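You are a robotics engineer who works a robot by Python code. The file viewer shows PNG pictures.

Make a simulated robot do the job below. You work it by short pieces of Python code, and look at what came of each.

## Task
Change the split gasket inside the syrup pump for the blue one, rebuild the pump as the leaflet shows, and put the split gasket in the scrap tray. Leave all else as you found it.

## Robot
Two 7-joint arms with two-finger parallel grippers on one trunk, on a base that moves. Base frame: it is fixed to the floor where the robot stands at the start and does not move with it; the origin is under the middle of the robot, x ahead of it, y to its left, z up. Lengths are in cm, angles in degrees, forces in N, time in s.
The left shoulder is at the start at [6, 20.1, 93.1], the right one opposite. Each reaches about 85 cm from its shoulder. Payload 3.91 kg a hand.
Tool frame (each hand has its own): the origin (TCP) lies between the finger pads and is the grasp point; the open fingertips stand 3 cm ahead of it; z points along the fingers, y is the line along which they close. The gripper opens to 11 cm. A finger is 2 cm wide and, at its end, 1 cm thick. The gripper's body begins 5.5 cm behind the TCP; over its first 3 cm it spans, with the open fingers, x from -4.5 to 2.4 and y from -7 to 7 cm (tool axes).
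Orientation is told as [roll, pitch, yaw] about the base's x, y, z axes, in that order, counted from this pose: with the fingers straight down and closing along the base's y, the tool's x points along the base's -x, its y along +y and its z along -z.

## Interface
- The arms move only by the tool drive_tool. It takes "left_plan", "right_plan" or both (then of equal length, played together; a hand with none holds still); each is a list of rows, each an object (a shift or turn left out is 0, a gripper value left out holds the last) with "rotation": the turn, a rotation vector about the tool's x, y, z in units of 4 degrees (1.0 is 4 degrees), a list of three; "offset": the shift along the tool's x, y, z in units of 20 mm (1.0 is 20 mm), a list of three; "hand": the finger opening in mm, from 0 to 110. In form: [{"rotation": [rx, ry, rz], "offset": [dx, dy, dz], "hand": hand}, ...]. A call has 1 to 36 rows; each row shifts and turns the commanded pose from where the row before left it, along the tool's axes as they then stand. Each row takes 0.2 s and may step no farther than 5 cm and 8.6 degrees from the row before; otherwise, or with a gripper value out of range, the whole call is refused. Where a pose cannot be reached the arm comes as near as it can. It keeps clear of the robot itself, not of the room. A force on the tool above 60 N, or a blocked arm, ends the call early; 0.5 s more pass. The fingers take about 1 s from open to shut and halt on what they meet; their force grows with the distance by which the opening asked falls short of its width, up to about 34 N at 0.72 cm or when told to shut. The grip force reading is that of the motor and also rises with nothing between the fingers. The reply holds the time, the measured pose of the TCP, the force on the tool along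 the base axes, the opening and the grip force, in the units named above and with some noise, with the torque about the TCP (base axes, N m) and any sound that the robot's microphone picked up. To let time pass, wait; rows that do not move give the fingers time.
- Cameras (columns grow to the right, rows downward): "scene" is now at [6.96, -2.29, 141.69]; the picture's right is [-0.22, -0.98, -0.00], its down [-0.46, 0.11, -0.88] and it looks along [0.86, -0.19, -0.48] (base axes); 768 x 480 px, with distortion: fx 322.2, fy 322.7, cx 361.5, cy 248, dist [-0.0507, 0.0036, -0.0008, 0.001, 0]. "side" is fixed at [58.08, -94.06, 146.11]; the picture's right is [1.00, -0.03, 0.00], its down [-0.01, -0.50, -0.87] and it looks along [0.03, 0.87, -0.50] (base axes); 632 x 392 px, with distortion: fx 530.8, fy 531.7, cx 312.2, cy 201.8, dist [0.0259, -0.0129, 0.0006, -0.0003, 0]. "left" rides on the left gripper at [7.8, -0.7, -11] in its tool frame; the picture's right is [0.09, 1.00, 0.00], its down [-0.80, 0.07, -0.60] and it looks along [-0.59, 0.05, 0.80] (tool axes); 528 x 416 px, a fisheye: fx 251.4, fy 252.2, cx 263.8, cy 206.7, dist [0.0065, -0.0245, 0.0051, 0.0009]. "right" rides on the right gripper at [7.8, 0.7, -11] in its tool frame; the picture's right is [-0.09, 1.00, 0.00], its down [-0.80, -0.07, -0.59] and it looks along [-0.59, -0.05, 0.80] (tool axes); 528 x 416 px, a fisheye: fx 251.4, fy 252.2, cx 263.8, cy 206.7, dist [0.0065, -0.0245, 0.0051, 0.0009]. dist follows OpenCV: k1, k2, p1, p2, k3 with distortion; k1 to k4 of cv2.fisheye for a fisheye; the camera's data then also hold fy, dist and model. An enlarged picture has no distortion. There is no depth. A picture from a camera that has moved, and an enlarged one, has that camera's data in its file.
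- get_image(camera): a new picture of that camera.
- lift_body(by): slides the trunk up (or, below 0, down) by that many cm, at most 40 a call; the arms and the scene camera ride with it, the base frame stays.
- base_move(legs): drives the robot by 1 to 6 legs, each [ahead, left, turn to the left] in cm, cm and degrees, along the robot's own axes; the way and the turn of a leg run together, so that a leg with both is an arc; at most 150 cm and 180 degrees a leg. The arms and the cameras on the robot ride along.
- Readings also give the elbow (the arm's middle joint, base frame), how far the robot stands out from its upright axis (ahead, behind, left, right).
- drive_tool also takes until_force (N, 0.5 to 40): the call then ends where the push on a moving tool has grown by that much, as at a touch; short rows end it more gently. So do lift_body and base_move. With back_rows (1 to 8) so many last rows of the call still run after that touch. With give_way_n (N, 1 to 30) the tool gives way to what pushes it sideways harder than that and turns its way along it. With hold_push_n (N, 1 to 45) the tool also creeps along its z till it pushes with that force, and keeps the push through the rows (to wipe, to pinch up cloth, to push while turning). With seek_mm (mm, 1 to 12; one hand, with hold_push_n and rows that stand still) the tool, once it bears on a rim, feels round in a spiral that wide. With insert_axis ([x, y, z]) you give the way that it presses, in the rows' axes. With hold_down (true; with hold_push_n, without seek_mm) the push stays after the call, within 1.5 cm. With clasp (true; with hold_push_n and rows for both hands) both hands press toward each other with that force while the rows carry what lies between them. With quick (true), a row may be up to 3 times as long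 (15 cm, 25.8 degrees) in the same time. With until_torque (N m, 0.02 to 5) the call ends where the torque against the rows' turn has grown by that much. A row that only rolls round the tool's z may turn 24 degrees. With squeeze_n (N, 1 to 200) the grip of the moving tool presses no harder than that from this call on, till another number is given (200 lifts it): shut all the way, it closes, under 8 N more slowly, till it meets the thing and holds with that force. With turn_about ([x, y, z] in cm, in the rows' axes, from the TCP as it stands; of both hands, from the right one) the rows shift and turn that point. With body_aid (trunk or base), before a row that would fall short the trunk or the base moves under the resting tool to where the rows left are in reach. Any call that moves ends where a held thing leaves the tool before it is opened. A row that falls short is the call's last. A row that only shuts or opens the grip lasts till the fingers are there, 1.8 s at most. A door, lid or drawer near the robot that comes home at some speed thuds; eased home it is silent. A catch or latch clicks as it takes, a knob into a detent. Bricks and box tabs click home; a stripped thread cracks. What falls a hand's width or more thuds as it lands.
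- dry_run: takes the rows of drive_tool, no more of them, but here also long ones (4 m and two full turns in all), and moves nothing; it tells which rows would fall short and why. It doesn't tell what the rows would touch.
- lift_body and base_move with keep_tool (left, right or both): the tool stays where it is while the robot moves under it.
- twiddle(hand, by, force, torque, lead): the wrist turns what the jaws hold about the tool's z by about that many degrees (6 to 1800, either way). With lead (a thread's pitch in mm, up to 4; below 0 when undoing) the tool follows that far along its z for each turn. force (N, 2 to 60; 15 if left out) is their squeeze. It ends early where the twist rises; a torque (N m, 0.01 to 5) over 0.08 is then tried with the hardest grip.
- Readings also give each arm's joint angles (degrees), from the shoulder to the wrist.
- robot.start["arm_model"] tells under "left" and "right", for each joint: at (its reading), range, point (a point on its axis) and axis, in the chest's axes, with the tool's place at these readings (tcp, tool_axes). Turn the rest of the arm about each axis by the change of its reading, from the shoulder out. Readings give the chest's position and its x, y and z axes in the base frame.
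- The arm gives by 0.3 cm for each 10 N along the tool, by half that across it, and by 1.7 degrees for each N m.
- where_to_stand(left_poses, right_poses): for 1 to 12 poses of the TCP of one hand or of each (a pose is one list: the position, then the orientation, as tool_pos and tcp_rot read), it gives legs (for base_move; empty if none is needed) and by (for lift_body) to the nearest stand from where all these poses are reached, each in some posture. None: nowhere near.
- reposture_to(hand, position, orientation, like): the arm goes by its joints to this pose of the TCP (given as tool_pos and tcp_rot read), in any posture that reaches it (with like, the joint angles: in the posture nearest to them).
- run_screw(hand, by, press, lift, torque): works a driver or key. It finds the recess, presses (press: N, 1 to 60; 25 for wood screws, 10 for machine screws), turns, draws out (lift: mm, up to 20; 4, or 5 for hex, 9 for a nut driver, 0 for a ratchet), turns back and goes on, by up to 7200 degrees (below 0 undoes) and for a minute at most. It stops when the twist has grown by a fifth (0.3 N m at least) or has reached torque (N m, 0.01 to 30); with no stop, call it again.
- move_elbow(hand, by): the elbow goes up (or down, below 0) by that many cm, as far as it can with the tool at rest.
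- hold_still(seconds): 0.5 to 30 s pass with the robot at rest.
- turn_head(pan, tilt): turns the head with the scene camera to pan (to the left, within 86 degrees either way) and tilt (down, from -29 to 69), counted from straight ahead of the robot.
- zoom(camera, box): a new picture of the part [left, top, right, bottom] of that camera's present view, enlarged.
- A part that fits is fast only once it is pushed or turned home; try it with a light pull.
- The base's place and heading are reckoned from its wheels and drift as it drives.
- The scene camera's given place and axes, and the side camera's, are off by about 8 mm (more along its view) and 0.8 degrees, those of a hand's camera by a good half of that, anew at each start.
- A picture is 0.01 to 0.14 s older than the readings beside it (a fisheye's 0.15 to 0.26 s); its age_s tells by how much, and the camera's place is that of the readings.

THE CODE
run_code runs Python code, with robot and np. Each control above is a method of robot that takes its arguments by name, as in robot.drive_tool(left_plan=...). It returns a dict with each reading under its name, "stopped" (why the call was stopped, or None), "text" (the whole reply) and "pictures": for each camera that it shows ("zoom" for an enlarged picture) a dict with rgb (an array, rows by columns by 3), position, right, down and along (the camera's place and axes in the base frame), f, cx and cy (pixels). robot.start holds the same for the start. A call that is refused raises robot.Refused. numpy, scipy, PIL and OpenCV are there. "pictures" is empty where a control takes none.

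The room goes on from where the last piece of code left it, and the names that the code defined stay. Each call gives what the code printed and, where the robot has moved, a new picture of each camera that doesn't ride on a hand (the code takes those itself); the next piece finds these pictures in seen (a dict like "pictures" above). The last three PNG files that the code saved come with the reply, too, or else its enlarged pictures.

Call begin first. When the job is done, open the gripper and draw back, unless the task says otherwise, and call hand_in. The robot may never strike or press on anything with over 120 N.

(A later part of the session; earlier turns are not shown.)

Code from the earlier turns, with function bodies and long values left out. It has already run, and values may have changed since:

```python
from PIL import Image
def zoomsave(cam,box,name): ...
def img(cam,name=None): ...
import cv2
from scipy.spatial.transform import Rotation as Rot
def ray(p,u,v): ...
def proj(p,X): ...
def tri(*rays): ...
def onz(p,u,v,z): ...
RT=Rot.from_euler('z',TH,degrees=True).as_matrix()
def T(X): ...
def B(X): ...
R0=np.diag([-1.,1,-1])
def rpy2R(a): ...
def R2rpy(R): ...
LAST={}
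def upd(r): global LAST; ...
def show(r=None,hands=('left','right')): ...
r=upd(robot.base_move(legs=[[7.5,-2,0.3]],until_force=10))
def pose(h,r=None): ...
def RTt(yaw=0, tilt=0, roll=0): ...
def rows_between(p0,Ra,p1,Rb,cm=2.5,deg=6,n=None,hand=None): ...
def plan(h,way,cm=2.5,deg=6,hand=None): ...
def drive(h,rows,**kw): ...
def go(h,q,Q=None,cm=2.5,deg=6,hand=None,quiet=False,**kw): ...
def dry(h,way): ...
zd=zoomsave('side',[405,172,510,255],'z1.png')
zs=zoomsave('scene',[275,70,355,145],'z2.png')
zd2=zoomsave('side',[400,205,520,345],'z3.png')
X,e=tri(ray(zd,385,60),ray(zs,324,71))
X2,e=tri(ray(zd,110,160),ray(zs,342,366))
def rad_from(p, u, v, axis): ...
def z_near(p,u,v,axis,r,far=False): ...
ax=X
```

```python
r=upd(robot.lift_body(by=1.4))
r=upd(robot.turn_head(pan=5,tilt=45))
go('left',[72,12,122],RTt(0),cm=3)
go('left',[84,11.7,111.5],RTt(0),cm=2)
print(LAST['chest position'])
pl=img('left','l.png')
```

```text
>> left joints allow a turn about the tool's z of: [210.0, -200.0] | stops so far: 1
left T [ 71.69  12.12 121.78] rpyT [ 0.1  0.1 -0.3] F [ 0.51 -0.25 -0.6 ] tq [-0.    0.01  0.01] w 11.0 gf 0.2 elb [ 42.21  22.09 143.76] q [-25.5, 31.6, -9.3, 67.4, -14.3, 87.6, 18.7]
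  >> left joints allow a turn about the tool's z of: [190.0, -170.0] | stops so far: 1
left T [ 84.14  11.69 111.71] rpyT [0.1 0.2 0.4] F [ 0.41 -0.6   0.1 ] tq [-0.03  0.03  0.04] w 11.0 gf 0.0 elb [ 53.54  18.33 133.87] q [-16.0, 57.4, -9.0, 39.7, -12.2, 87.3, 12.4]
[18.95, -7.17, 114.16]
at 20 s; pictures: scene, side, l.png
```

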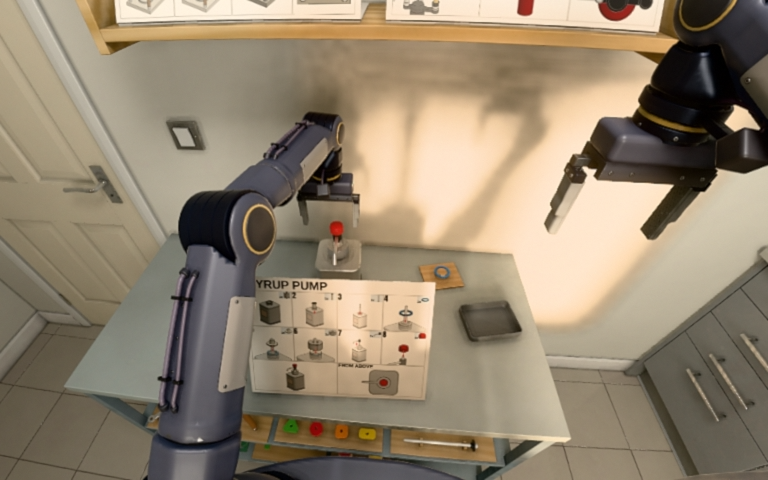

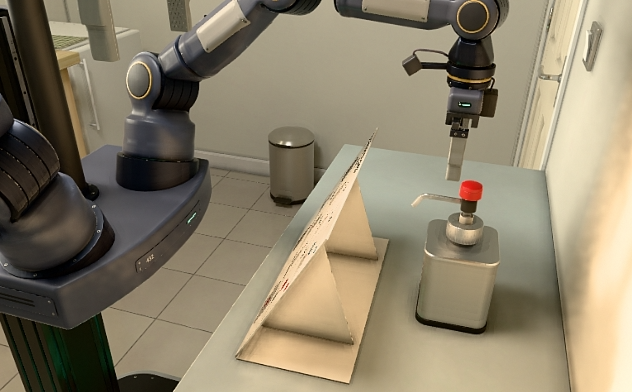

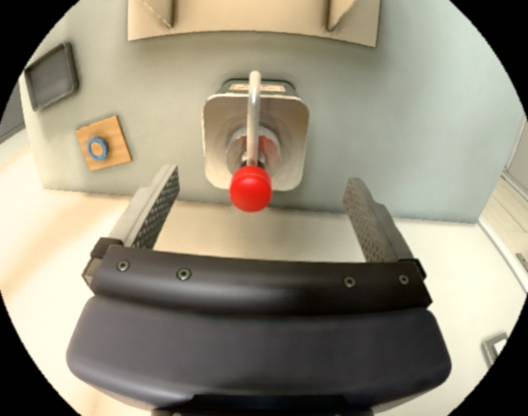

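```python
def shot(h,box):
    r=robot.zoom(camera=h,box=box); z=dict(r['pictures']['zoom']); return z
def still(h,t=0.5):
    return upd(robot.hold_still(seconds=t))
cal=[]
for yaw in (0,80,160,80,0,-80,-150):
    go('left',[87.8,11.7,110],RTt(yaw),cm=2,deg=8,quiet=True)
    still('left')
    z=shot('left',[194,90,334,230]); z['pose']=pose('left'); z['yaw']=yaw; cal.append(z)
    show(None,('left',))
go('left',[87.8,11.7,110],RTt(0),cm=2,deg=8,quiet=True)
print(cal[0]['rgb'].shape,{k:v for k,v in cal[0].items() if k!='rgb'})
Image.fromarray(np.vstack([np.hstack([cal[i]['rgb'] for i in (0,1,2)]),np.hstack([cal[i]['rgb'] for i in (4,5,6)])])).save('m.png')
```

```text
>> left joints allow a turn about the tool's z of: [180.0, -160.0] | stops so far: 1
left T [ 87.98  11.57 110.04] rpyT [-0.3 -0.3 -0.2] F [0.51 0.07 0.  ] tq [-0.03 -0.   -0.02] w 11.0 gf 0.1 elb [ 56.99  16.89 127.95] q [-12.9, 69.2, -8.5, 19.1, -11.6, 94.9, 8.9]
  >> left joints allow a turn about the tool's z of: [260.0, -80.0] | stops so far: 1
left T [ 87.79  11.94 110.08] rpyT [ 0.2 -0.3 80.1] F [ 0.48 -0.79 -0.8 ] tq [-0.    0.01  0.03] w 11.0 gf 0.1 elb [ 56.52  15.98 128.57] q [-14.3, 68.7, -15.7, 20.6, -5.5, 94.2, 88.1]
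  >> left joints allow a turn about the tool's z of: [340.0, 0.0] | stops so far: 1
left T [ 87.66  11.64 110.  ] rpyT [  0.1   0.3 160.1] F [ 0.25  0.51 -0.1 ] tq [-0.    0.01 -0.02] w 11.0 gf 0.0 elb [ 56.52  15.46 128.76] q [-15.9, 68.4, -22.8, 22.2, 1.4, 93.0, 167.0]
  >> left joints allow a turn about the tool's z of: [260.0, -80.0] | stops so far: 1
left T [ 87.72  11.67 109.95] rpyT [ 0.   0.  80.3] F [-0.63 -0.64  0.  ] tq [-0.03  0.01  0.  ] w 11.0 gf 0.1 elb [ 56.52  16.38 128.22] q [-14.4, 69.0, -15.7, 20.2, -5.3, 94.5, 88.4]
  >> left joints allow a turn about the tool's z of: [180.0, -160.0] | stops so far: 1
left T [ 87.91  11.74 110.01] rpyT [-0.1  0.2 -0.4] F [-0.02 -1.17 -0.1 ] tq [ 0.   -0.07  0.02] w 11.0 gf 0.1 elb [ 57.39  16.65 127.73] q [-13.0, 69.4, -8.9, 18.8, -11.5, 95.3, 8.7]
  >> left joints allow a turn about the tool's z of: [100.0, -240.0] | stops so far: 1
left T [ 87.84  11.74 109.92] rpyT [ -0.2   0.3 -79.7] F [ 0.19  0.06 -0.8 ] tq [-0.01 -0.01  0.03] w 11.0 gf 0.1 elb [ 56.81  17.39 127.76] q [-12.1, 69.0, -2.4, 19.5, -17.8, 95.3, -69.6]
  >> left joints allow a turn about the tool's z of: [30.0, -320.0] | stops so far: 1
left T [ 87.74  11.72 110.08] rpyT [   0.2    0.4 -150.2] F [ 0.22 -0.35 -0.7 ] tq [-0.02  0.03  0.  ] w 11.0 gf 0.2 elb [ 56.9   17.76 127.93] q [-11.0, 67.8, 3.9, 21.8, -23.2, 94.1, -138.5]
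  >> left joints allow a turn about the tool's z of: [180.0, -160.0] | stops so far: 1
(528, 528, 3) {'position': array([ 79.43, -15.26, 121.17]), 'right': array([ 0.24,  0.97, -0.01]), 'down': array([ 0.78, -0.19,  0.6 ]), 'along': array([ 0.58, -0.15, -0.8 ]), 'f': 854.2, 'cx': 262.9, 'cy': 442.7, 'age_s': 0.17, 'pose': (array([ 87.02, -17.4 , 110.04]), array([[-0.95,  0.33,  0.  ],
       [ 0.33,  0.95, -0.01],
       [-0.01, -0.01, -1.  ]])), 'yaw': 0}
at 45 s; pictures: scene, side, m.png
```

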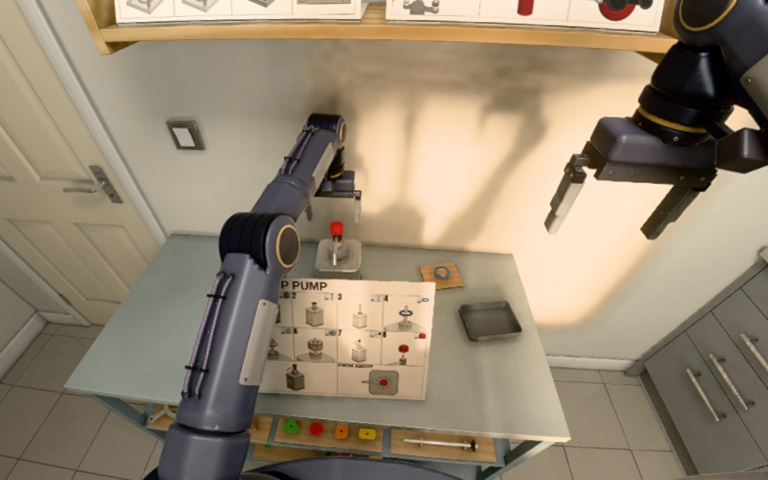

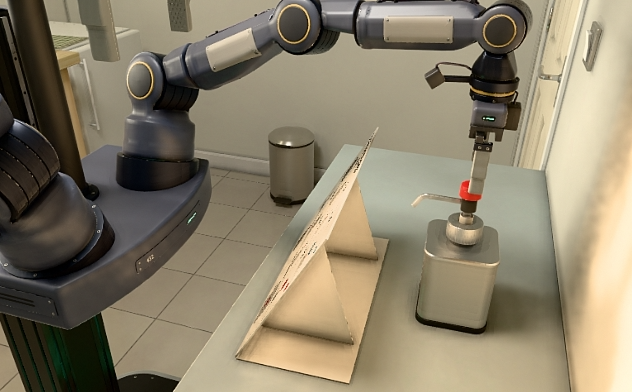

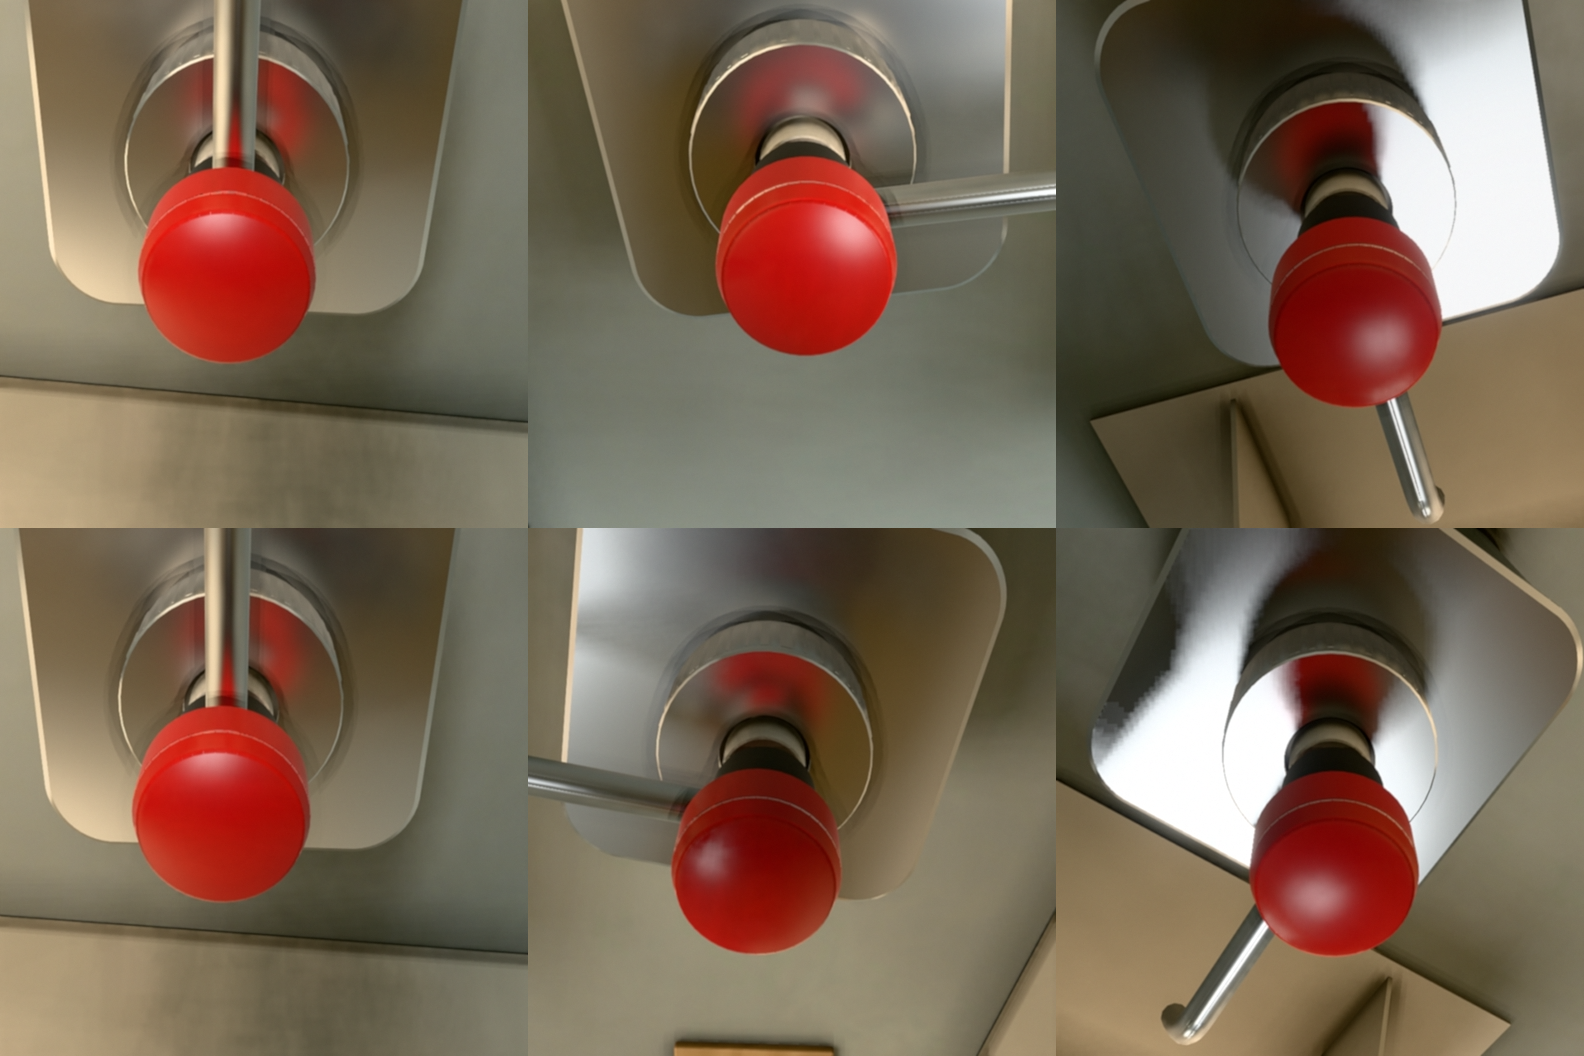

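```python
from scipy.optimize import least_squares
from scipy import ndimage as ndi
def redmask(rgb,seed):
    a=rgb.astype(float); m=(a[...,0]>1.9*a[...,1]+10)&(a[...,0]>1.9*a[...,2]+10)&(a[...,0]>70)
    m=ndi.binary_fill_holes(m); m=ndi.binary_opening(m,iterations=1)
    k=cv2.getStructuringElement(cv2.MORPH_ELLIPSE,(61,61)); m2=cv2.morphologyEx(m.astype(np.uint8),cv2.MORPH_OPEN,k)>0
    l,n=ndi.label(m2); return l==l[seed[1],seed[0]]
def corr(p,d):
    # camera with mount correction d=(rot deg about right,down,along ; shift cm along these)
    M=np.array([p['right'],p['down'],p['along']],float).T
    u,s,vt=np.linalg.svd(M); M=u@vt
    M2=M@Rot.from_rotvec(d[:3],degrees=True).as_matrix()
    q=dict(p); q['right'],q['down'],q['along']=M2.T; q['position']=np.array(p['position'])+M@d[3:6]; return q
def projN(p,X):
    X=np.asarray(X,float)-p['position']; z=X@p['along']
    return np.stack([p['cx']+p['f']*(X@p['right'])/z,p['cy']+p['f']*(X@p['down'])/z],-1)
AN=np.linspace(0,2*np.pi,120,endpoint=False)
def circ(c,r,z): return np.stack([c[0]+r*np.cos(AN),c[1]+r*np.sin(AN),np.full_like(AN,z)],-1)
dirs=np.array([[np.cos(a),np.sin(a)] for a in np.radians([0,20,45,70,90,110,135,160,180,205,225,315,335])])
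obs=[]
for z in cal:
    m=redmask(z['rgb'],(260,300)); ys,xs=np.nonzero(m); obs.append((np.stack([xs,ys],1)@dirs.T).max(0)+0.5)
def res(x):
    c=x[:2]; z0=x[2]; d=x[3:9]; r=x[9]; out=[]
    P=np.vstack([circ(c,r,z0),circ(c,r,z0+x[10]),circ(c,r-x[11],z0+x[10]+0.65)])
    for z,o in zip(cal,obs):
        out.append(((projN(corr(z,d),P)@dirs.T).max(0)-o)/3)
    out.append(d[:3]/0.45); out.append(d[3:]/0.4); out.append([(z0-102.5)/0.5,(r-1.83)/0.05,(x[10]-1.4)/0.1,(x[11]-0.15)/0.1])
    return np.concatenate(out)
x0=np.r_[B([87.5,11.5,0])[:2],102.5,np.zeros(6),1.83,1.4,0.15]
s=least_squares(res,x0); print(T([*s.x[:2],0]),s.x[2:]); print(np.round(s.fun[:91].reshape(7,-1)*3,0))
```

```text
[87.25 10.84  0.  ] [102.7    0.33   0.24  -0.18   0.01  -0.97  -0.31   1.88   1.31   0.21]
[[-4. -4. -5. -2. -0.  2.  3.  4.  5.  3. -0. -7. -6.]
 [-3. -4. -5. -4. -3. -3. -1.  0.  1. -1. -2. -3. -3.]
 [ 1. -0.  3.  7.  2.  1. -0.  1.  1. -2. -4. 13.  6.]
 [ 4.  3.  2.  1.  0. -1. -3. -4. -4. -8. -8. -1.  1.]
 [-0. -0. -2. -1. -0.  0.  0. -0.  0. -1. -3. -4. -3.]
 [ 3.  3.  2.  1.  1. -2. -3. -4. -3. -5. -4. 19. 11.]
 [-2. -3. -1.  1.  3.  3.  9.  3.  3. 11. 16. -6. -4.]]
at 45 s; pictures: none, as the robot has not moved
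```

```python
def drawc(im,p,P,col=(0,255,0),step=1):
    q=projN(p,P)
    for a in q[::step]: cv2.circle(im,(int(round(a[0])),int(round(a[1]))),1,col,-1)
ims=[]
for i in (0,1,2,3,5,6):
    z=cal[i]; im=z['rgb'].copy(); m=redmask(z['rgb'],(260,300)); im[m^ndi.binary_erosion(m)]=(0,0,255)
    q=corr(z,s.x[3:9]); c=s.x[:2]
    drawc(im,q,circ(c,s.x[9],s.x[2]),step=2); drawc(im,q,circ(c,s.x[9],s.x[2]+s.x[10]),step=2); drawc(im,q,circ(c,3.0,97.5),step=2)
    ims.append(im)
    p,R=z['pose']; print(R.T@(z['position']-p), R.T@z['along'],R.T@z['right'], z['along'])
Image.fromarray(np.vstack([np.hstack(ims[:3]),np.hstack(ims[3:])])).save('m.png')
print(repr(cal[0]['along'].tolist()),cal[0]['position'].tolist())
```

```text
[  7.81  -0.51 -11.17] [-0.59  0.05  0.8 ] [0.09 1.   0.  ] [ 0.58 -0.15 -0.8 ]
[  7.82  -0.59 -11.06] [-0.59  0.05  0.81] [0.09 1.   0.  ] [ 0.24  0.55 -0.8 ]
[  7.77  -0.72 -10.94] [-0.59  0.05  0.8 ] [ 0.09  1.   -0.  ] [-0.49  0.32 -0.81]
[  7.83  -0.84 -11.04] [-0.59  0.05  0.8 ] [ 0.09  1.   -0.  ] [ 0.24  0.55 -0.8 ]
[  7.82  -0.87 -11.16] [-0.59  0.05  0.8 ] [ 0.09  1.   -0.  ] [-0.04 -0.59 -0.81]
[  7.84  -0.66 -11.  ] [-0.59  0.05  0.8 ] [ 0.09  1.   -0.  ] [-0.57 -0.17 -0.81]
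[0.5787, -0.1492, -0.8017] [79.43, -15.26, 121.17]
at 45 s; pictures: m.png
```

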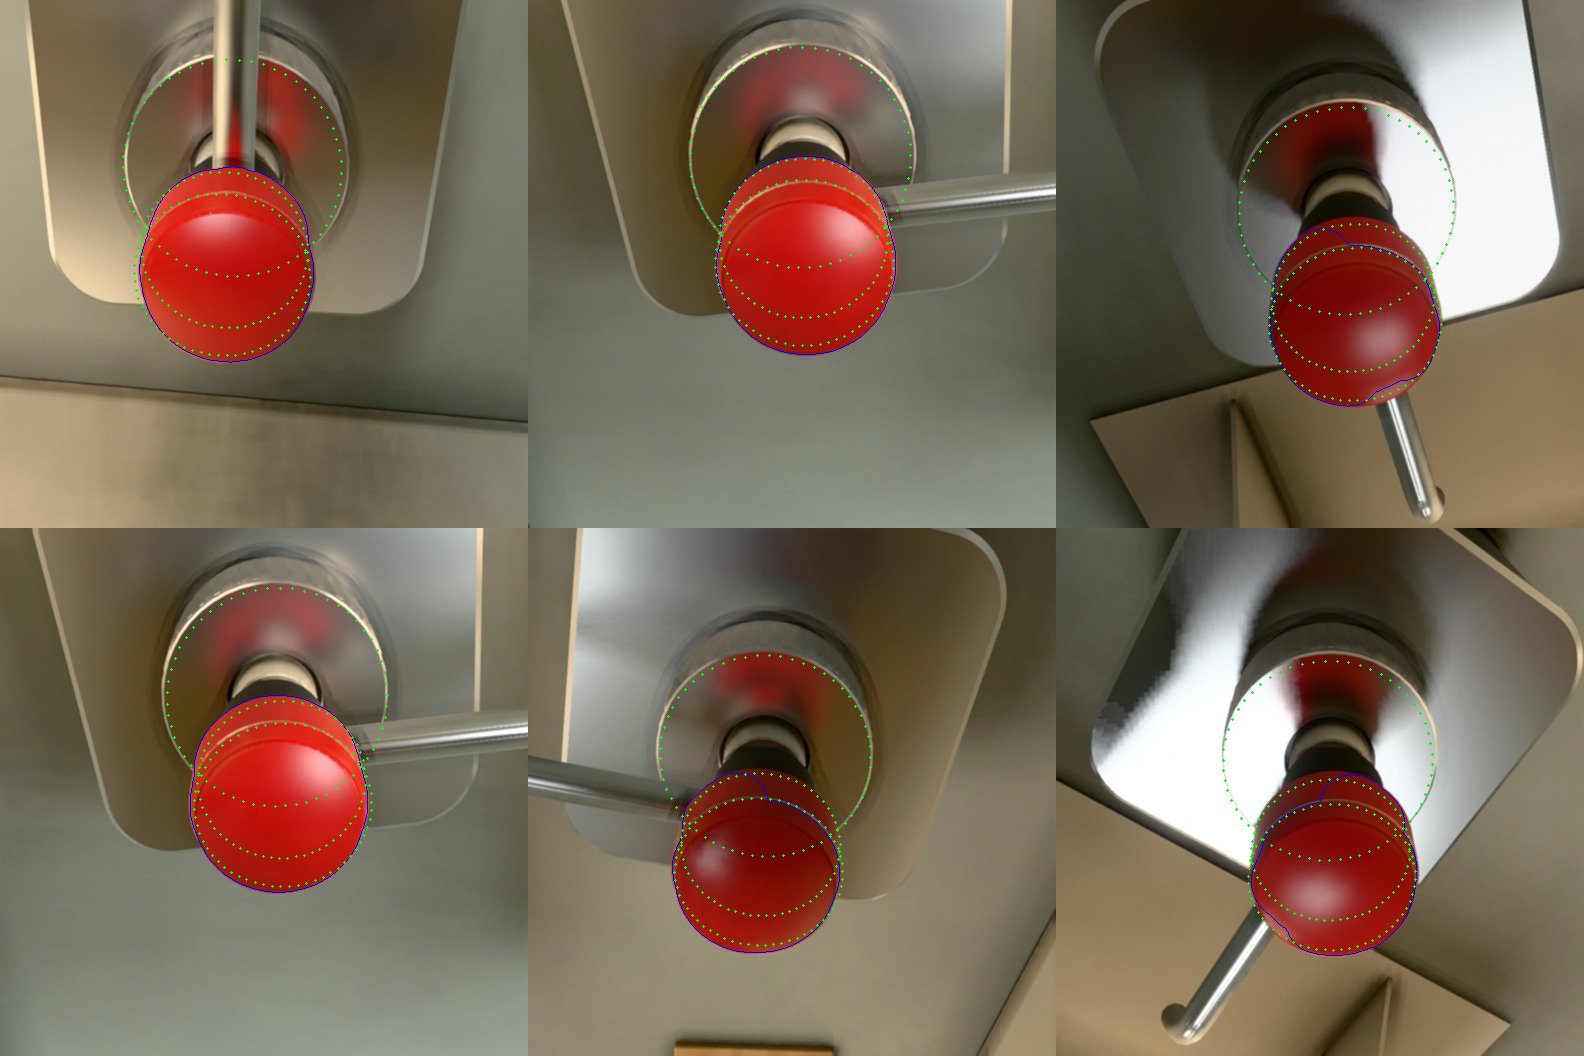

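```python
import time
def avgpose(h,n=8):
    P=[];Q=[];F=[];M=[]
    for i in range(n):
        r=upd(robot.hold_still(seconds=0.5)); p,R=pose(h,r); P.append(p); Q.append(R); F.append(r[h+'_force']); M.append(r[h+'_wrist_torque'])
    return np.mean(P,0), Rot.from_matrix(np.array(Q)).mean().as_matrix(), np.std(P,0), np.mean(F,0), np.mean(M,0)
t=time.time(); a=avgpose('left',10); print(time.time()-t, T(a[0]),R2rpy(RT.T@a[1]),a[2],a[3],a[4])
t=time.time(); P=[img('left')['position'] for i in range(6)]; print(time.time()-t,np.std(P,0))
CAMN={'left':(np.array([7.8,-0.7,-11.]),),'right':(np.array([7.8,0.7,-11.]),)}
for h,p in (('left',robot.start),('right',robot.start)): pass
def camaxes(h,n=8):
    A=[];C=[]
    for i in range(n):
        r=robot.get_image(camera=h); p=r['pictures'][h]
        A.append(np.array([p['right'],p['down'],p['along']]).T); C.append(p['position'])
    return np.mean(C,0),Rot.from_matrix(np.array(A)).mean().as_matrix()
r=robot.get_image(camera='left'); print(r.keys(), r['text'])
for h in ('left','right'):
    a=avgpose(h,8); c,A=camaxes(h); CAMN[h]=(a[1].T@(c-a[0]), a[1].T@A); print(h,CAMN[h][0],np.round(CAMN[h][1],4).tolist())
zf=shot('left',[140,140,390,270]); Image.fromarray(zf['rgb']).resize((1056,int(zf['rgb'].shape[0]*2))).save('z1.png'); print(zf['rgb'].shape,zf['f'],zf['cx'],zf['cy'])
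```

```text
8.299047231674194 [ 87.72  11.65 110.09] [-0.2  0.2  0.4] [0. 0. 0.] [-0.08  0.   -0.04] [ 0.    0.01 -0.  ]
9.161478519439697 [0. 0. 0.]
dict_keys(['stopped', 'text', 'taken', 'pictures']) taken
left [  7.79  -0.7  -10.94] [[0.0865, -0.8013, -0.592], [0.9962, 0.0691, 0.0521], [-0.0009, -0.5942, 0.8043]]
right [  7.87   0.63 -10.92] [[-0.0873, -0.8018, -0.5912], [0.9962, -0.0707, -0.0511], [-0.0009, -0.5934, 0.8049]]
(528, 528, 3) 473.4 260.8 267.6
at 58 s; pictures: scene, side, z1.png
```

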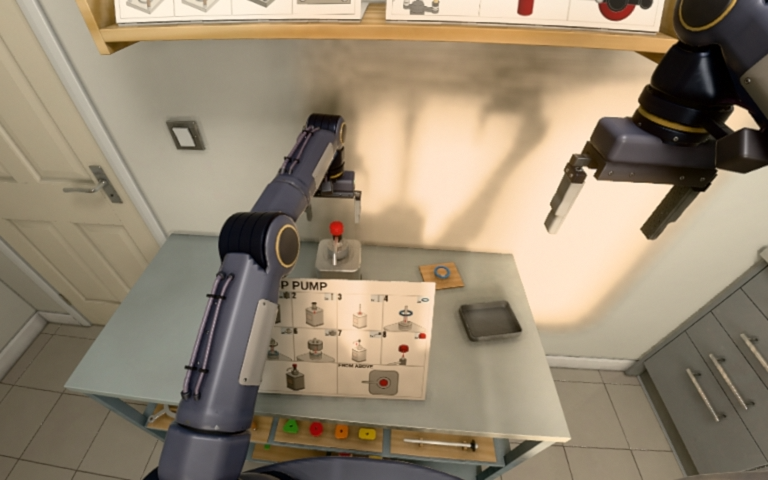

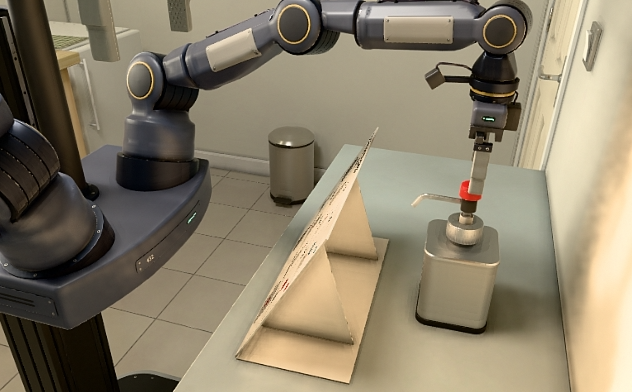

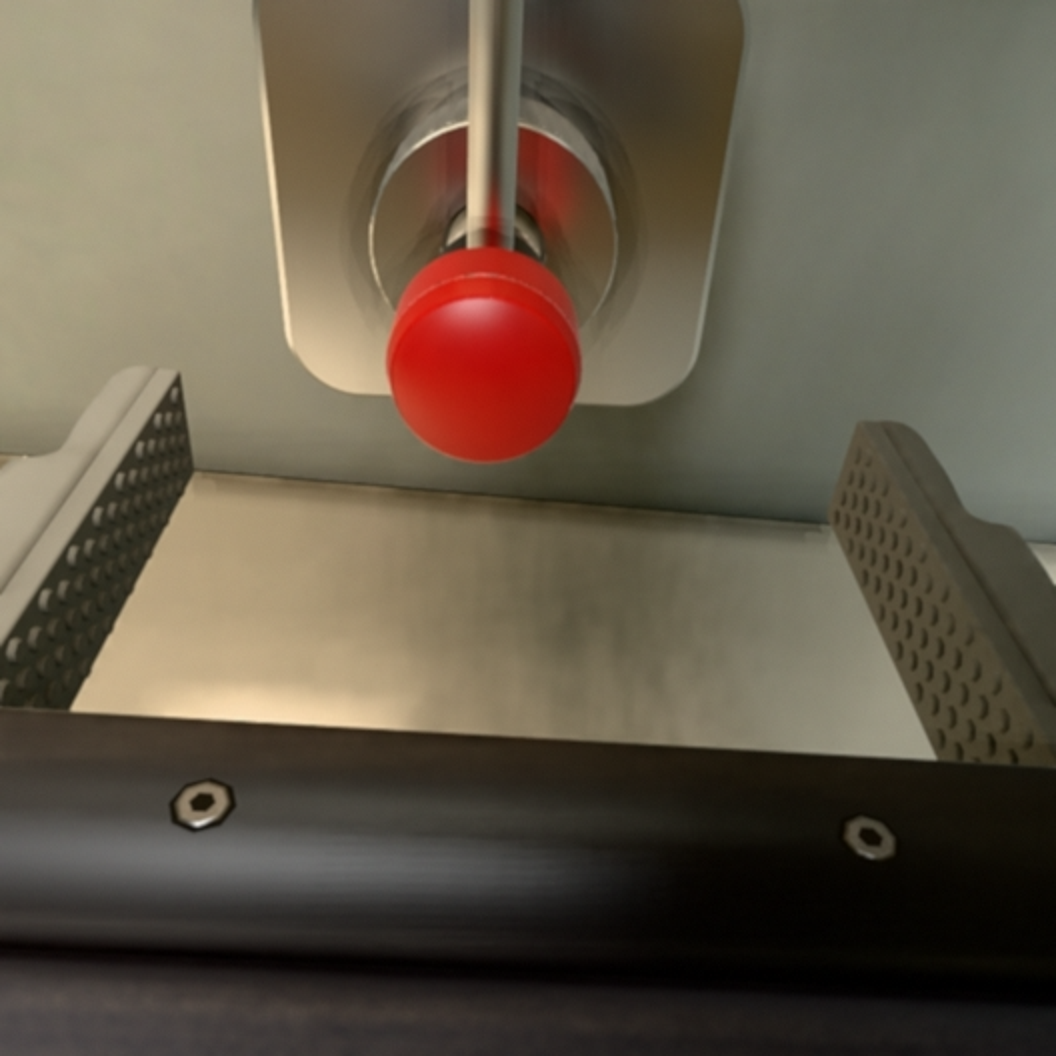

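```python
CAMP={'left':np.array([7.8,-0.7,-11.]),'right':np.array([7.8,0.7,-11.])}
def _orth(M):
    u,s_,vt=np.linalg.svd(M); return u@vt
Ml=CAMN['left'][1]; Mr=CAMN['right'][1]
S_=np.diag([1,-1,1.]); Mr_m=S_@Mr@np.diag([-1,1,1.])
Mavg=_orth((Ml+Mr_m)/2); CAMR={'left':Mavg,'right':S_@Mavg@np.diag([-1,1,1.])}
def toolcam(h,z,d=None):
    q=dict(z); q['position']=CAMP[h].copy(); q['right'],q['down'],q['along']=CAMR[h].T
    return q if d is None else corr(q,d)
tipsX=np.array([[1,-5.5,3],[-1,-5.5,3],[1,5.5,3],[-1,5.5,3.]])
tipsU=np.array([[180,372],[195,471],[856,423],[829,523.]])/2-0.25
print(projN(toolcam('left',zf),tipsX),tipsU)
print(projN(toolcam('left',zf,s.x[3:9]),tipsX))
# hand-picked extents: knob (left,right,bottom,top), collar top rim (left,right,top)
man={0:((139,315,362,167),(125,349,55)),1:((188,369,355,155),(162,387,43)),2:((213,385,406,216),(183,399,100)),4:((133,310,373,178),(119,343,65)),5:((144,313,425,240),(129,344,122)),6:((194,362,427,242),(167,382,123))}
def res2(x):
    c=x[:2]; z0=x[2]; d=x[3:9]; r=x[9]; out=[]
    P=np.vstack([circ(c,r,z0),circ(c,r,z0+1.4),circ(c,r-0.15,z0+1.4+x[10])]); C=circ(c,x[11],x[12])
    for j,(i,(k,cl)) in enumerate(man.items()):
        e=x[15+6*j:21+6*j]
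        q=corr(corr(cal[i],d),e); a=projN(q,P); b=projN(q,C)
        out.append(np.array([a[:,0].min()-k[0],a[:,0].max()-k[1],a[:,1].max()-k[2],a[:,1].min()-k[3],b[:,0].min()-cl[0],b[:,0].max()-cl[1],b[:,1].min()-cl[2]])/1.0)
        out.append(e[:3]/0.15); out.append(e[3:]/0.07)
    tx=tipsX*[x[13],1,1]+[0,0,x[14]]
    out.append((projN(toolcam('left',zf,d),tx)-tipsU).ravel()/1.0)
    out.append(d[:3]/0.45); out.append(d[3:]/0.45); out.append([(z0-102.5)/0.7,(r-1.83)/0.05,(x[10]-0.65)/0.1,(x[11]-2.95)/0.1,(z0-x[12]-5.1)/0.15,(x[13]-1)/0.1,x[14]/0.05])
    return np.concatenate(out)
x0=np.r_[B([87.5,11.5,0])[:2],102.5,np.zeros(6),1.83,0.65,2.95,97.4,1,0,np.zeros(36)]
s2=least_squares(res2,x0); print(T([*s2.x[:2],0]),s2.x[2:15],s2.cost); print(s2.x[15:].reshape(-1,6)); print(s2.fun[-21:])
cov=np.linalg.inv(s2.jac.T@s2.jac); print(np.sqrt(np.diag(cov))[:15])
```

```text
[[ 91.67 166.92]
 [ 98.94 221.05]
 [430.22 193.91]
 [413.38 244.3 ]] [[ 89.75 185.75]
 [ 97.25 235.25]
 [427.75 211.25]
 [414.25 261.25]]
[[ 92.85 201.08]
 [ 99.51 251.95]
 [424.43 227.56]
 [408.13 274.81]]
[87.28 10.91  0.  ] [103.6    0.74  -0.06  -0.1    0.07  -0.36   0.05   1.78   0.59   2.9
  98.69   0.96   0.  ] 15.742291448068324
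[[ 0.06 -0.03  0.01 -0.04 -0.02 -0.02]
 [ 0.05  0.01  0.02 -0.02 -0.06  0.05]
 [-0.01 -0.02 -0.02  0.    0.03 -0.07]
 [ 0.06  0.03  0.01  0.02 -0.02 -0.01]
 [ 0.06  0.08  0.01  0.06 -0.03 -0.02]
 [-0.06 -0.06 -0.02 -0.02  0.02  0.02]]
[ 0.5  -0.48 -0.15  1.19  1.03  1.02 -1.45 -1.29  1.65 -0.14 -0.21  0.15
 -0.81  0.12  1.57 -1.04 -0.59 -0.47 -1.28 -0.4   0.05]
[0.04 0.04 0.1  0.32 0.15 0.15 0.05 0.1  0.06 0.01 0.03 0.02 0.16 0.02
 0.05]
at 58 s; pictures: none, as the robot has not moved
```

```python
DL=s2.x[3:9].copy(); MOUNT={'left':DL,'right':np.zeros(6)}
CMD={h:list(pose(h))+[1] for h in ('left','right')}
def resync(h): CMD[h]=list(pose(h))+[1]
def integ(p,R,rows):
    p=p.copy(); R=R.copy()
    for w in rows:
        p=p+R@(np.array(w.get('offset',[0,0,0]))*2); R=R@Rot.from_rotvec(np.array(w.get('rotation',[0,0,0]))*4,degrees=True).as_matrix()
    return p,R
def plan(h,way,cm=2.5,deg=6,hand=None):
    p,R=CMD[h][:2]; rows=[]
    for q,Q in way:
        q=p if q is None else B(q); Q=R if Q is None else Q
        rows+=rows_between(p,R,q,Q,cm,deg,hand=hand); p,R=q,Q
    return rows
def drive(h,rows,filt=True,**kw):
    r=upd(robot.drive_tool(**{h+'_plan':rows},**kw))
    t=r['text']
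    extra=[l for l in t.split('\n') if l.strip() and not any(l.startswith(s_) for s_ in ('left_','right_','time_s','trunk','robot x','stands','chest','head','stops so far','left joints allow','right joints allow'))]
    if extra: print('  >>',' | '.join(extra))
    p,R=integ(*CMD[h][:2],rows); pm,Rm=pose(h)
    if r['stopped'] or any(k in kw for k in ('hold_push_n','give_way_n','seek_mm')): resync(h)
    else:
        n=CMD[h][2]; e=pm-p; ev=Rot.from_matrix(Rm@R.T).as_rotvec()
        if np.linalg.norm(e)>0.6: print('  !! off command by',T(e))
        moved=np.linalg.norm(p-CMD[h][0])>0.05 or np.linalg.norm(R-CMD[h][1])>0.01
        if filt and moved and np.linalg.norm(r[h+'_force'])<4 and np.linalg.norm(e)<0.6:
            K=max(1/(n+1),0.1); p=p+K*e; R=Rot.from_rotvec(K*ev).as_matrix()@R; n+=1
        CMD[h]=[p,R,n]
    return r
def go(h,q,Q=None,cm=2.5,deg=6,hand=None,quiet=False,**kw):
    rows=plan(h,[(q,Q)],cm,deg,hand)
    while rows:
        r=drive(h,rows[:36],**kw); rows=rows[36:]
        if r['stopped']: break
    if not quiet: show(r,(h,))
    return r
def grip(h,mm,n=2,**kw):
    r=drive(h,[{'hand':mm}]+[{}]*n if n else [{'hand':mm}],**kw); return r
def cur(h): return T(CMD[h][0])
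def dry(h,way):
    r=robot.dry_run(**{h+'_plan':plan(h,way,cm=5,deg=8)}); print(r['text'])
dry('left',[([80,14,113],RTt(0)),([70,48,113],RTt(0)),([66,50,84],RTt(0))])
go('left',[80,14,113],RTt(0),hand=60)
go('left',[70,50,113],RTt(0),cm=3.5,hand=10)
go('left',[68,50,86],RTt(0),cm=3)
```

```text
every row is in reach
left T [ 79.91  14.01 113.1 ] rpyT [ 0.  -0.1 -0.2] F [-0.57  0.76 -0.2 ] tq [-0.03 -0.02  0.01] w 6.04 gf 0.1 elb [ 49.41  20.65 138.4 ] q [-17.1, 46.2, -10.2, 56.9, -12.6, 80.7, 12.1]
left T [ 69.92  50.31 112.71] rpyT [-0.3 -0.1 -0.3] F [-0.73 -0.04 -0.9 ] tq [-0.01  0.02 -0.01] w 1.02 gf 0.0 elb [ 43.36  34.78 138.97] q [19.7, 32.3, -14.2, 58.4, -9.4, 79.7, -30.4]
left T [68.22 50.06 86.04] rpyT [-0.1 -0.1 -0.3] F [ 0.22  0.29 -0.4 ] tq [-0.03 -0.01  0.02] w 1.02 gf 0.0 elb [ 49.33  38.5  129.14] q [29.4, 52.1, -13.2, 72.8, -7.8, 43.8, -31.6]
at 65 s; pictures: scene, side
```

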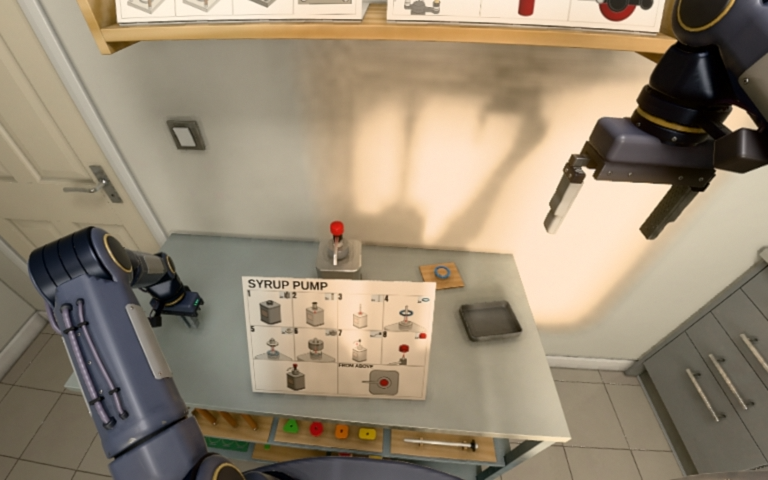

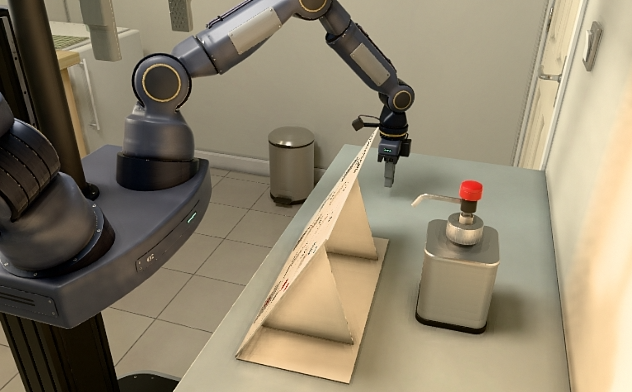

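```python
go('left',[68,50,83.8],None,cm=1,quiet=True)
r=go('left',[68,50,80.8],None,cm=0.15,until_force=3)
r=still('left'); show(r,('left',))
go('left',[68,50,88],RTt(0),cm=1.5)
```

```text
>> stopped in row 8 (left hand): the force on the tool changed by as much as was asked; the commanded pose now lies on the row's line, as far along as the tool got
left T [68.25 49.92 83.02] rpyT [-0.1 -0.1 -0.3] F [-0.09 -0.35  0.2 ] tq [ 0.02  0.01 -0.03] w 1.02 gf 0.2 elb [ 50.35  39.33 127.1 ] q [30.6, 56.0, -13.0, 71.3, -7.7, 41.3, -31.8]
STOPPED stopped in row 8 (left hand): the force on the tool changed by as much as was asked; the commanded pose now lies on the row's line, as far along as the tool got
left T [68.26 49.91 83.03] rpyT [-0.1 -0.1 -0.3] F [-0.16  0.47  0.  ] tq [ 0.05 -0.02  0.02] w 1.02 gf 0.0 elb [ 50.35  39.33 127.1 ] q [30.6, 56.0, -12.9, 71.3, -7.6, 41.3, -31.8]
left T [67.85 49.97 87.93] rpyT [ 0.3 -0.   0.2] F [-0.48  0.79  0.  ] tq [-0.02 -0.01  0.  ] w 1.02 gf 0.0 elb [ 48.94  38.48 130.81] q [28.4, 49.5, -13.8, 74.4, -8.2, 44.8, -30.8]
at 70 s; pictures: scene, side
```

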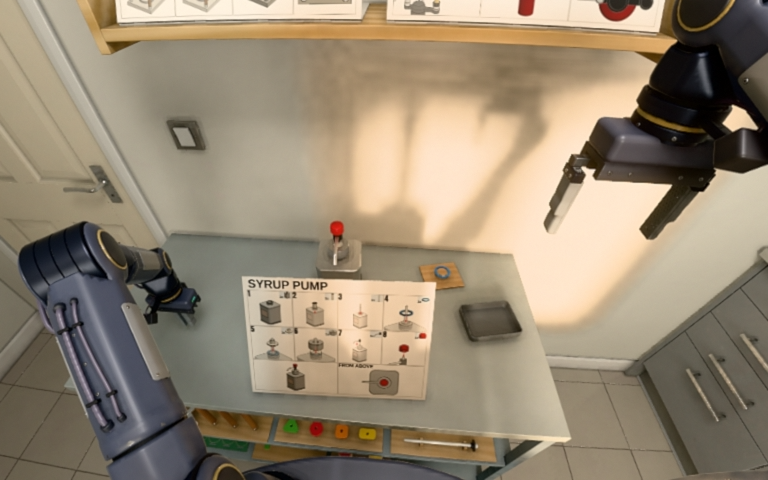

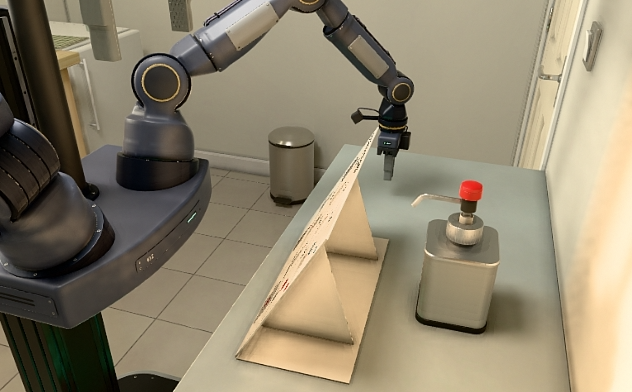

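```python
ZT=80.0
AX=np.array([87.28,10.91])
go('left',[68,50,113],RTt(0),cm=3.5,hand=65,quiet=True)
go('left',[80,14,112],RTt(0),cm=3.5,quiet=True)
go('left',[*AX,110.5],RTt(0),cm=2)
go('left',[*AX,106.9],RTt(0),cm=1)
def handview(h,box=[179,100,349,270],circs=(),name='h.png',scale=2,cross=True):
    z=shot(h,box); q=toolcam(h,z,MOUNT[h]); im=cv2.resize(z['rgb'],None,fx=scale,fy=scale,interpolation=cv2.INTER_CUBIC)
    for (r_,zz,*c) in circs:
        c=c or (0,0)
        for a in projN(q,circ(c,r_,zz))[::2]: cv2.circle(im,(int(round((a[0]+.5)*scale-.5)),int(round((a[1]+.5)*scale-.5))),1,(0,255,0),-1)
    if name: Image.fromarray(im).save(name)
    z['tc']=q; z['cmd']=(CMD[h][0].copy(),CMD[h][1].copy()); z['pose']=pose(h); return z
kz=cur('left')[2]
hk=handview('left',circs=[(1.78,kz-103.6),(1.78,kz-105.0),(2.9,kz-98.69)])
zoomsave('side',[425,140,520,250],'z1.png')
```

```text
left T [ 87.52  11.02 110.44] rpyT [-0.2  0.   0.2] F [0.38 0.45 0.2 ] tq [ 0.   -0.01  0.  ] w 6.43 gf 0.1 elb [ 56.72  16.41 128.47] q [-13.9, 68.0, -8.0, 21.5, -12.2, 94.3, 10.4]
left T [ 87.28  10.97 106.8 ] rpyT [0.4 0.  0.1] F [-0.03 -0.22  0.  ] tq [ 0.01 -0.02  0.01] w 6.43 gf 0.0 elb [ 56.52  16.74 128.72] q [-13.6, 67.3, -8.3, 29.2, -12.5, 87.3, 11.4]
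at 78 s; pictures: scene, side, h.png, z1.png
```

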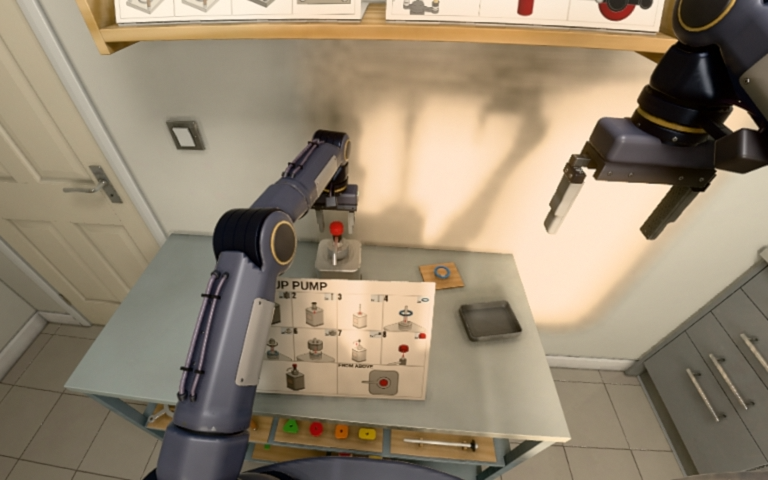

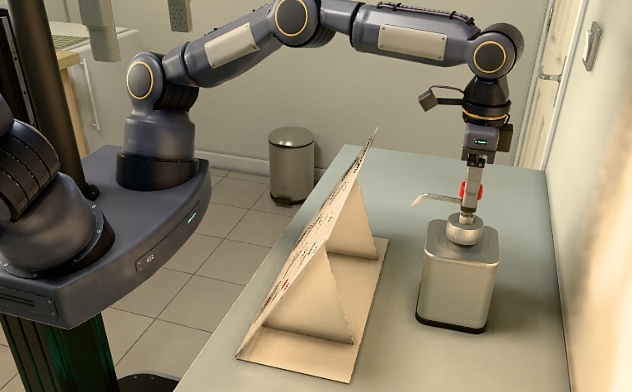

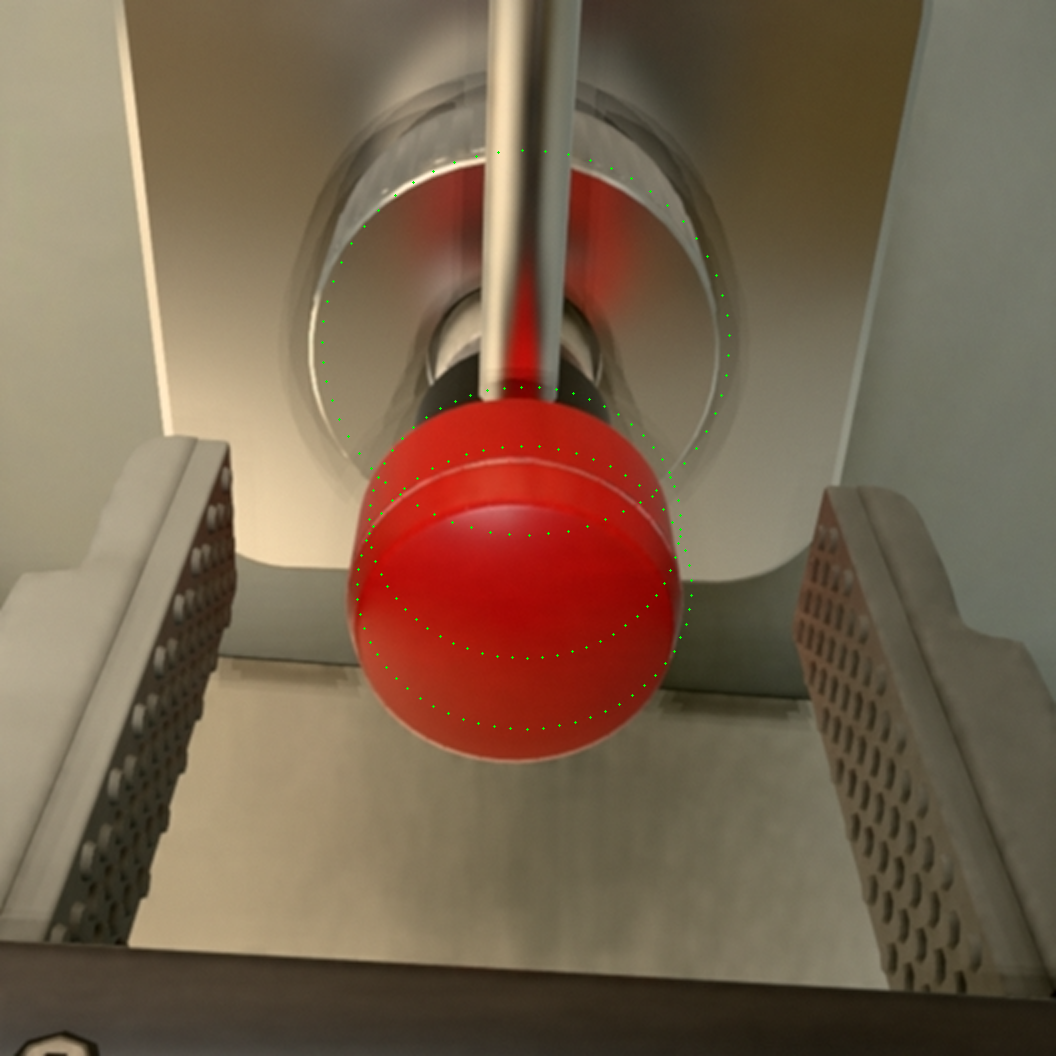

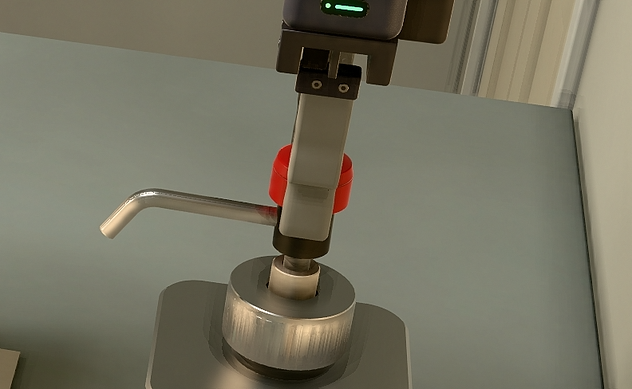

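```python
def nudge(h,d,**kw):
    return go(h,cur(h)+np.array(d,float),None,**kw)
print(cur('left'))
nudge('left',[0.07,-0.1,0],filt=False,quiet=True)
r=grip('left',0,squeeze_n=25); show(r,('left',))
r=still('left',1); show(r,('left',))
kz=cur('left')[2]
hk=handview('left',circs=[(1.78,kz-103.6),(1.78,kz-105.0),(2.9,kz-98.69)]); KNOB0=hk
zk0=zoomsave('side',[425,140,520,250],'z1.png')
```

```text
[ 87.28  10.92 106.88]
left T [ 87.34  10.82 106.77] rpyT [ 0.2 -0.3  0.2] F [-1.39 -0.26  0.  ] tq [0.02 0.07 0.01] w 3.39 gf 22.5 elb [ 56.6   17.03 128.79] q [-13.6, 67.3, -8.2, 29.2, -12.4, 87.1, 11.4]
left T [ 87.34  10.82 106.77] rpyT [ 0.2 -0.3  0.2] F [0.12 0.57 0.4 ] tq [ 0.07  0.04 -0.01] w 3.39 gf 22.4 elb [ 56.6   17.03 128.79] q [-13.6, 67.3, -8.2, 29.3, -12.4, 87.0, 11.4]
at 82 s; pictures: scene, side, h.png, z1.png
```

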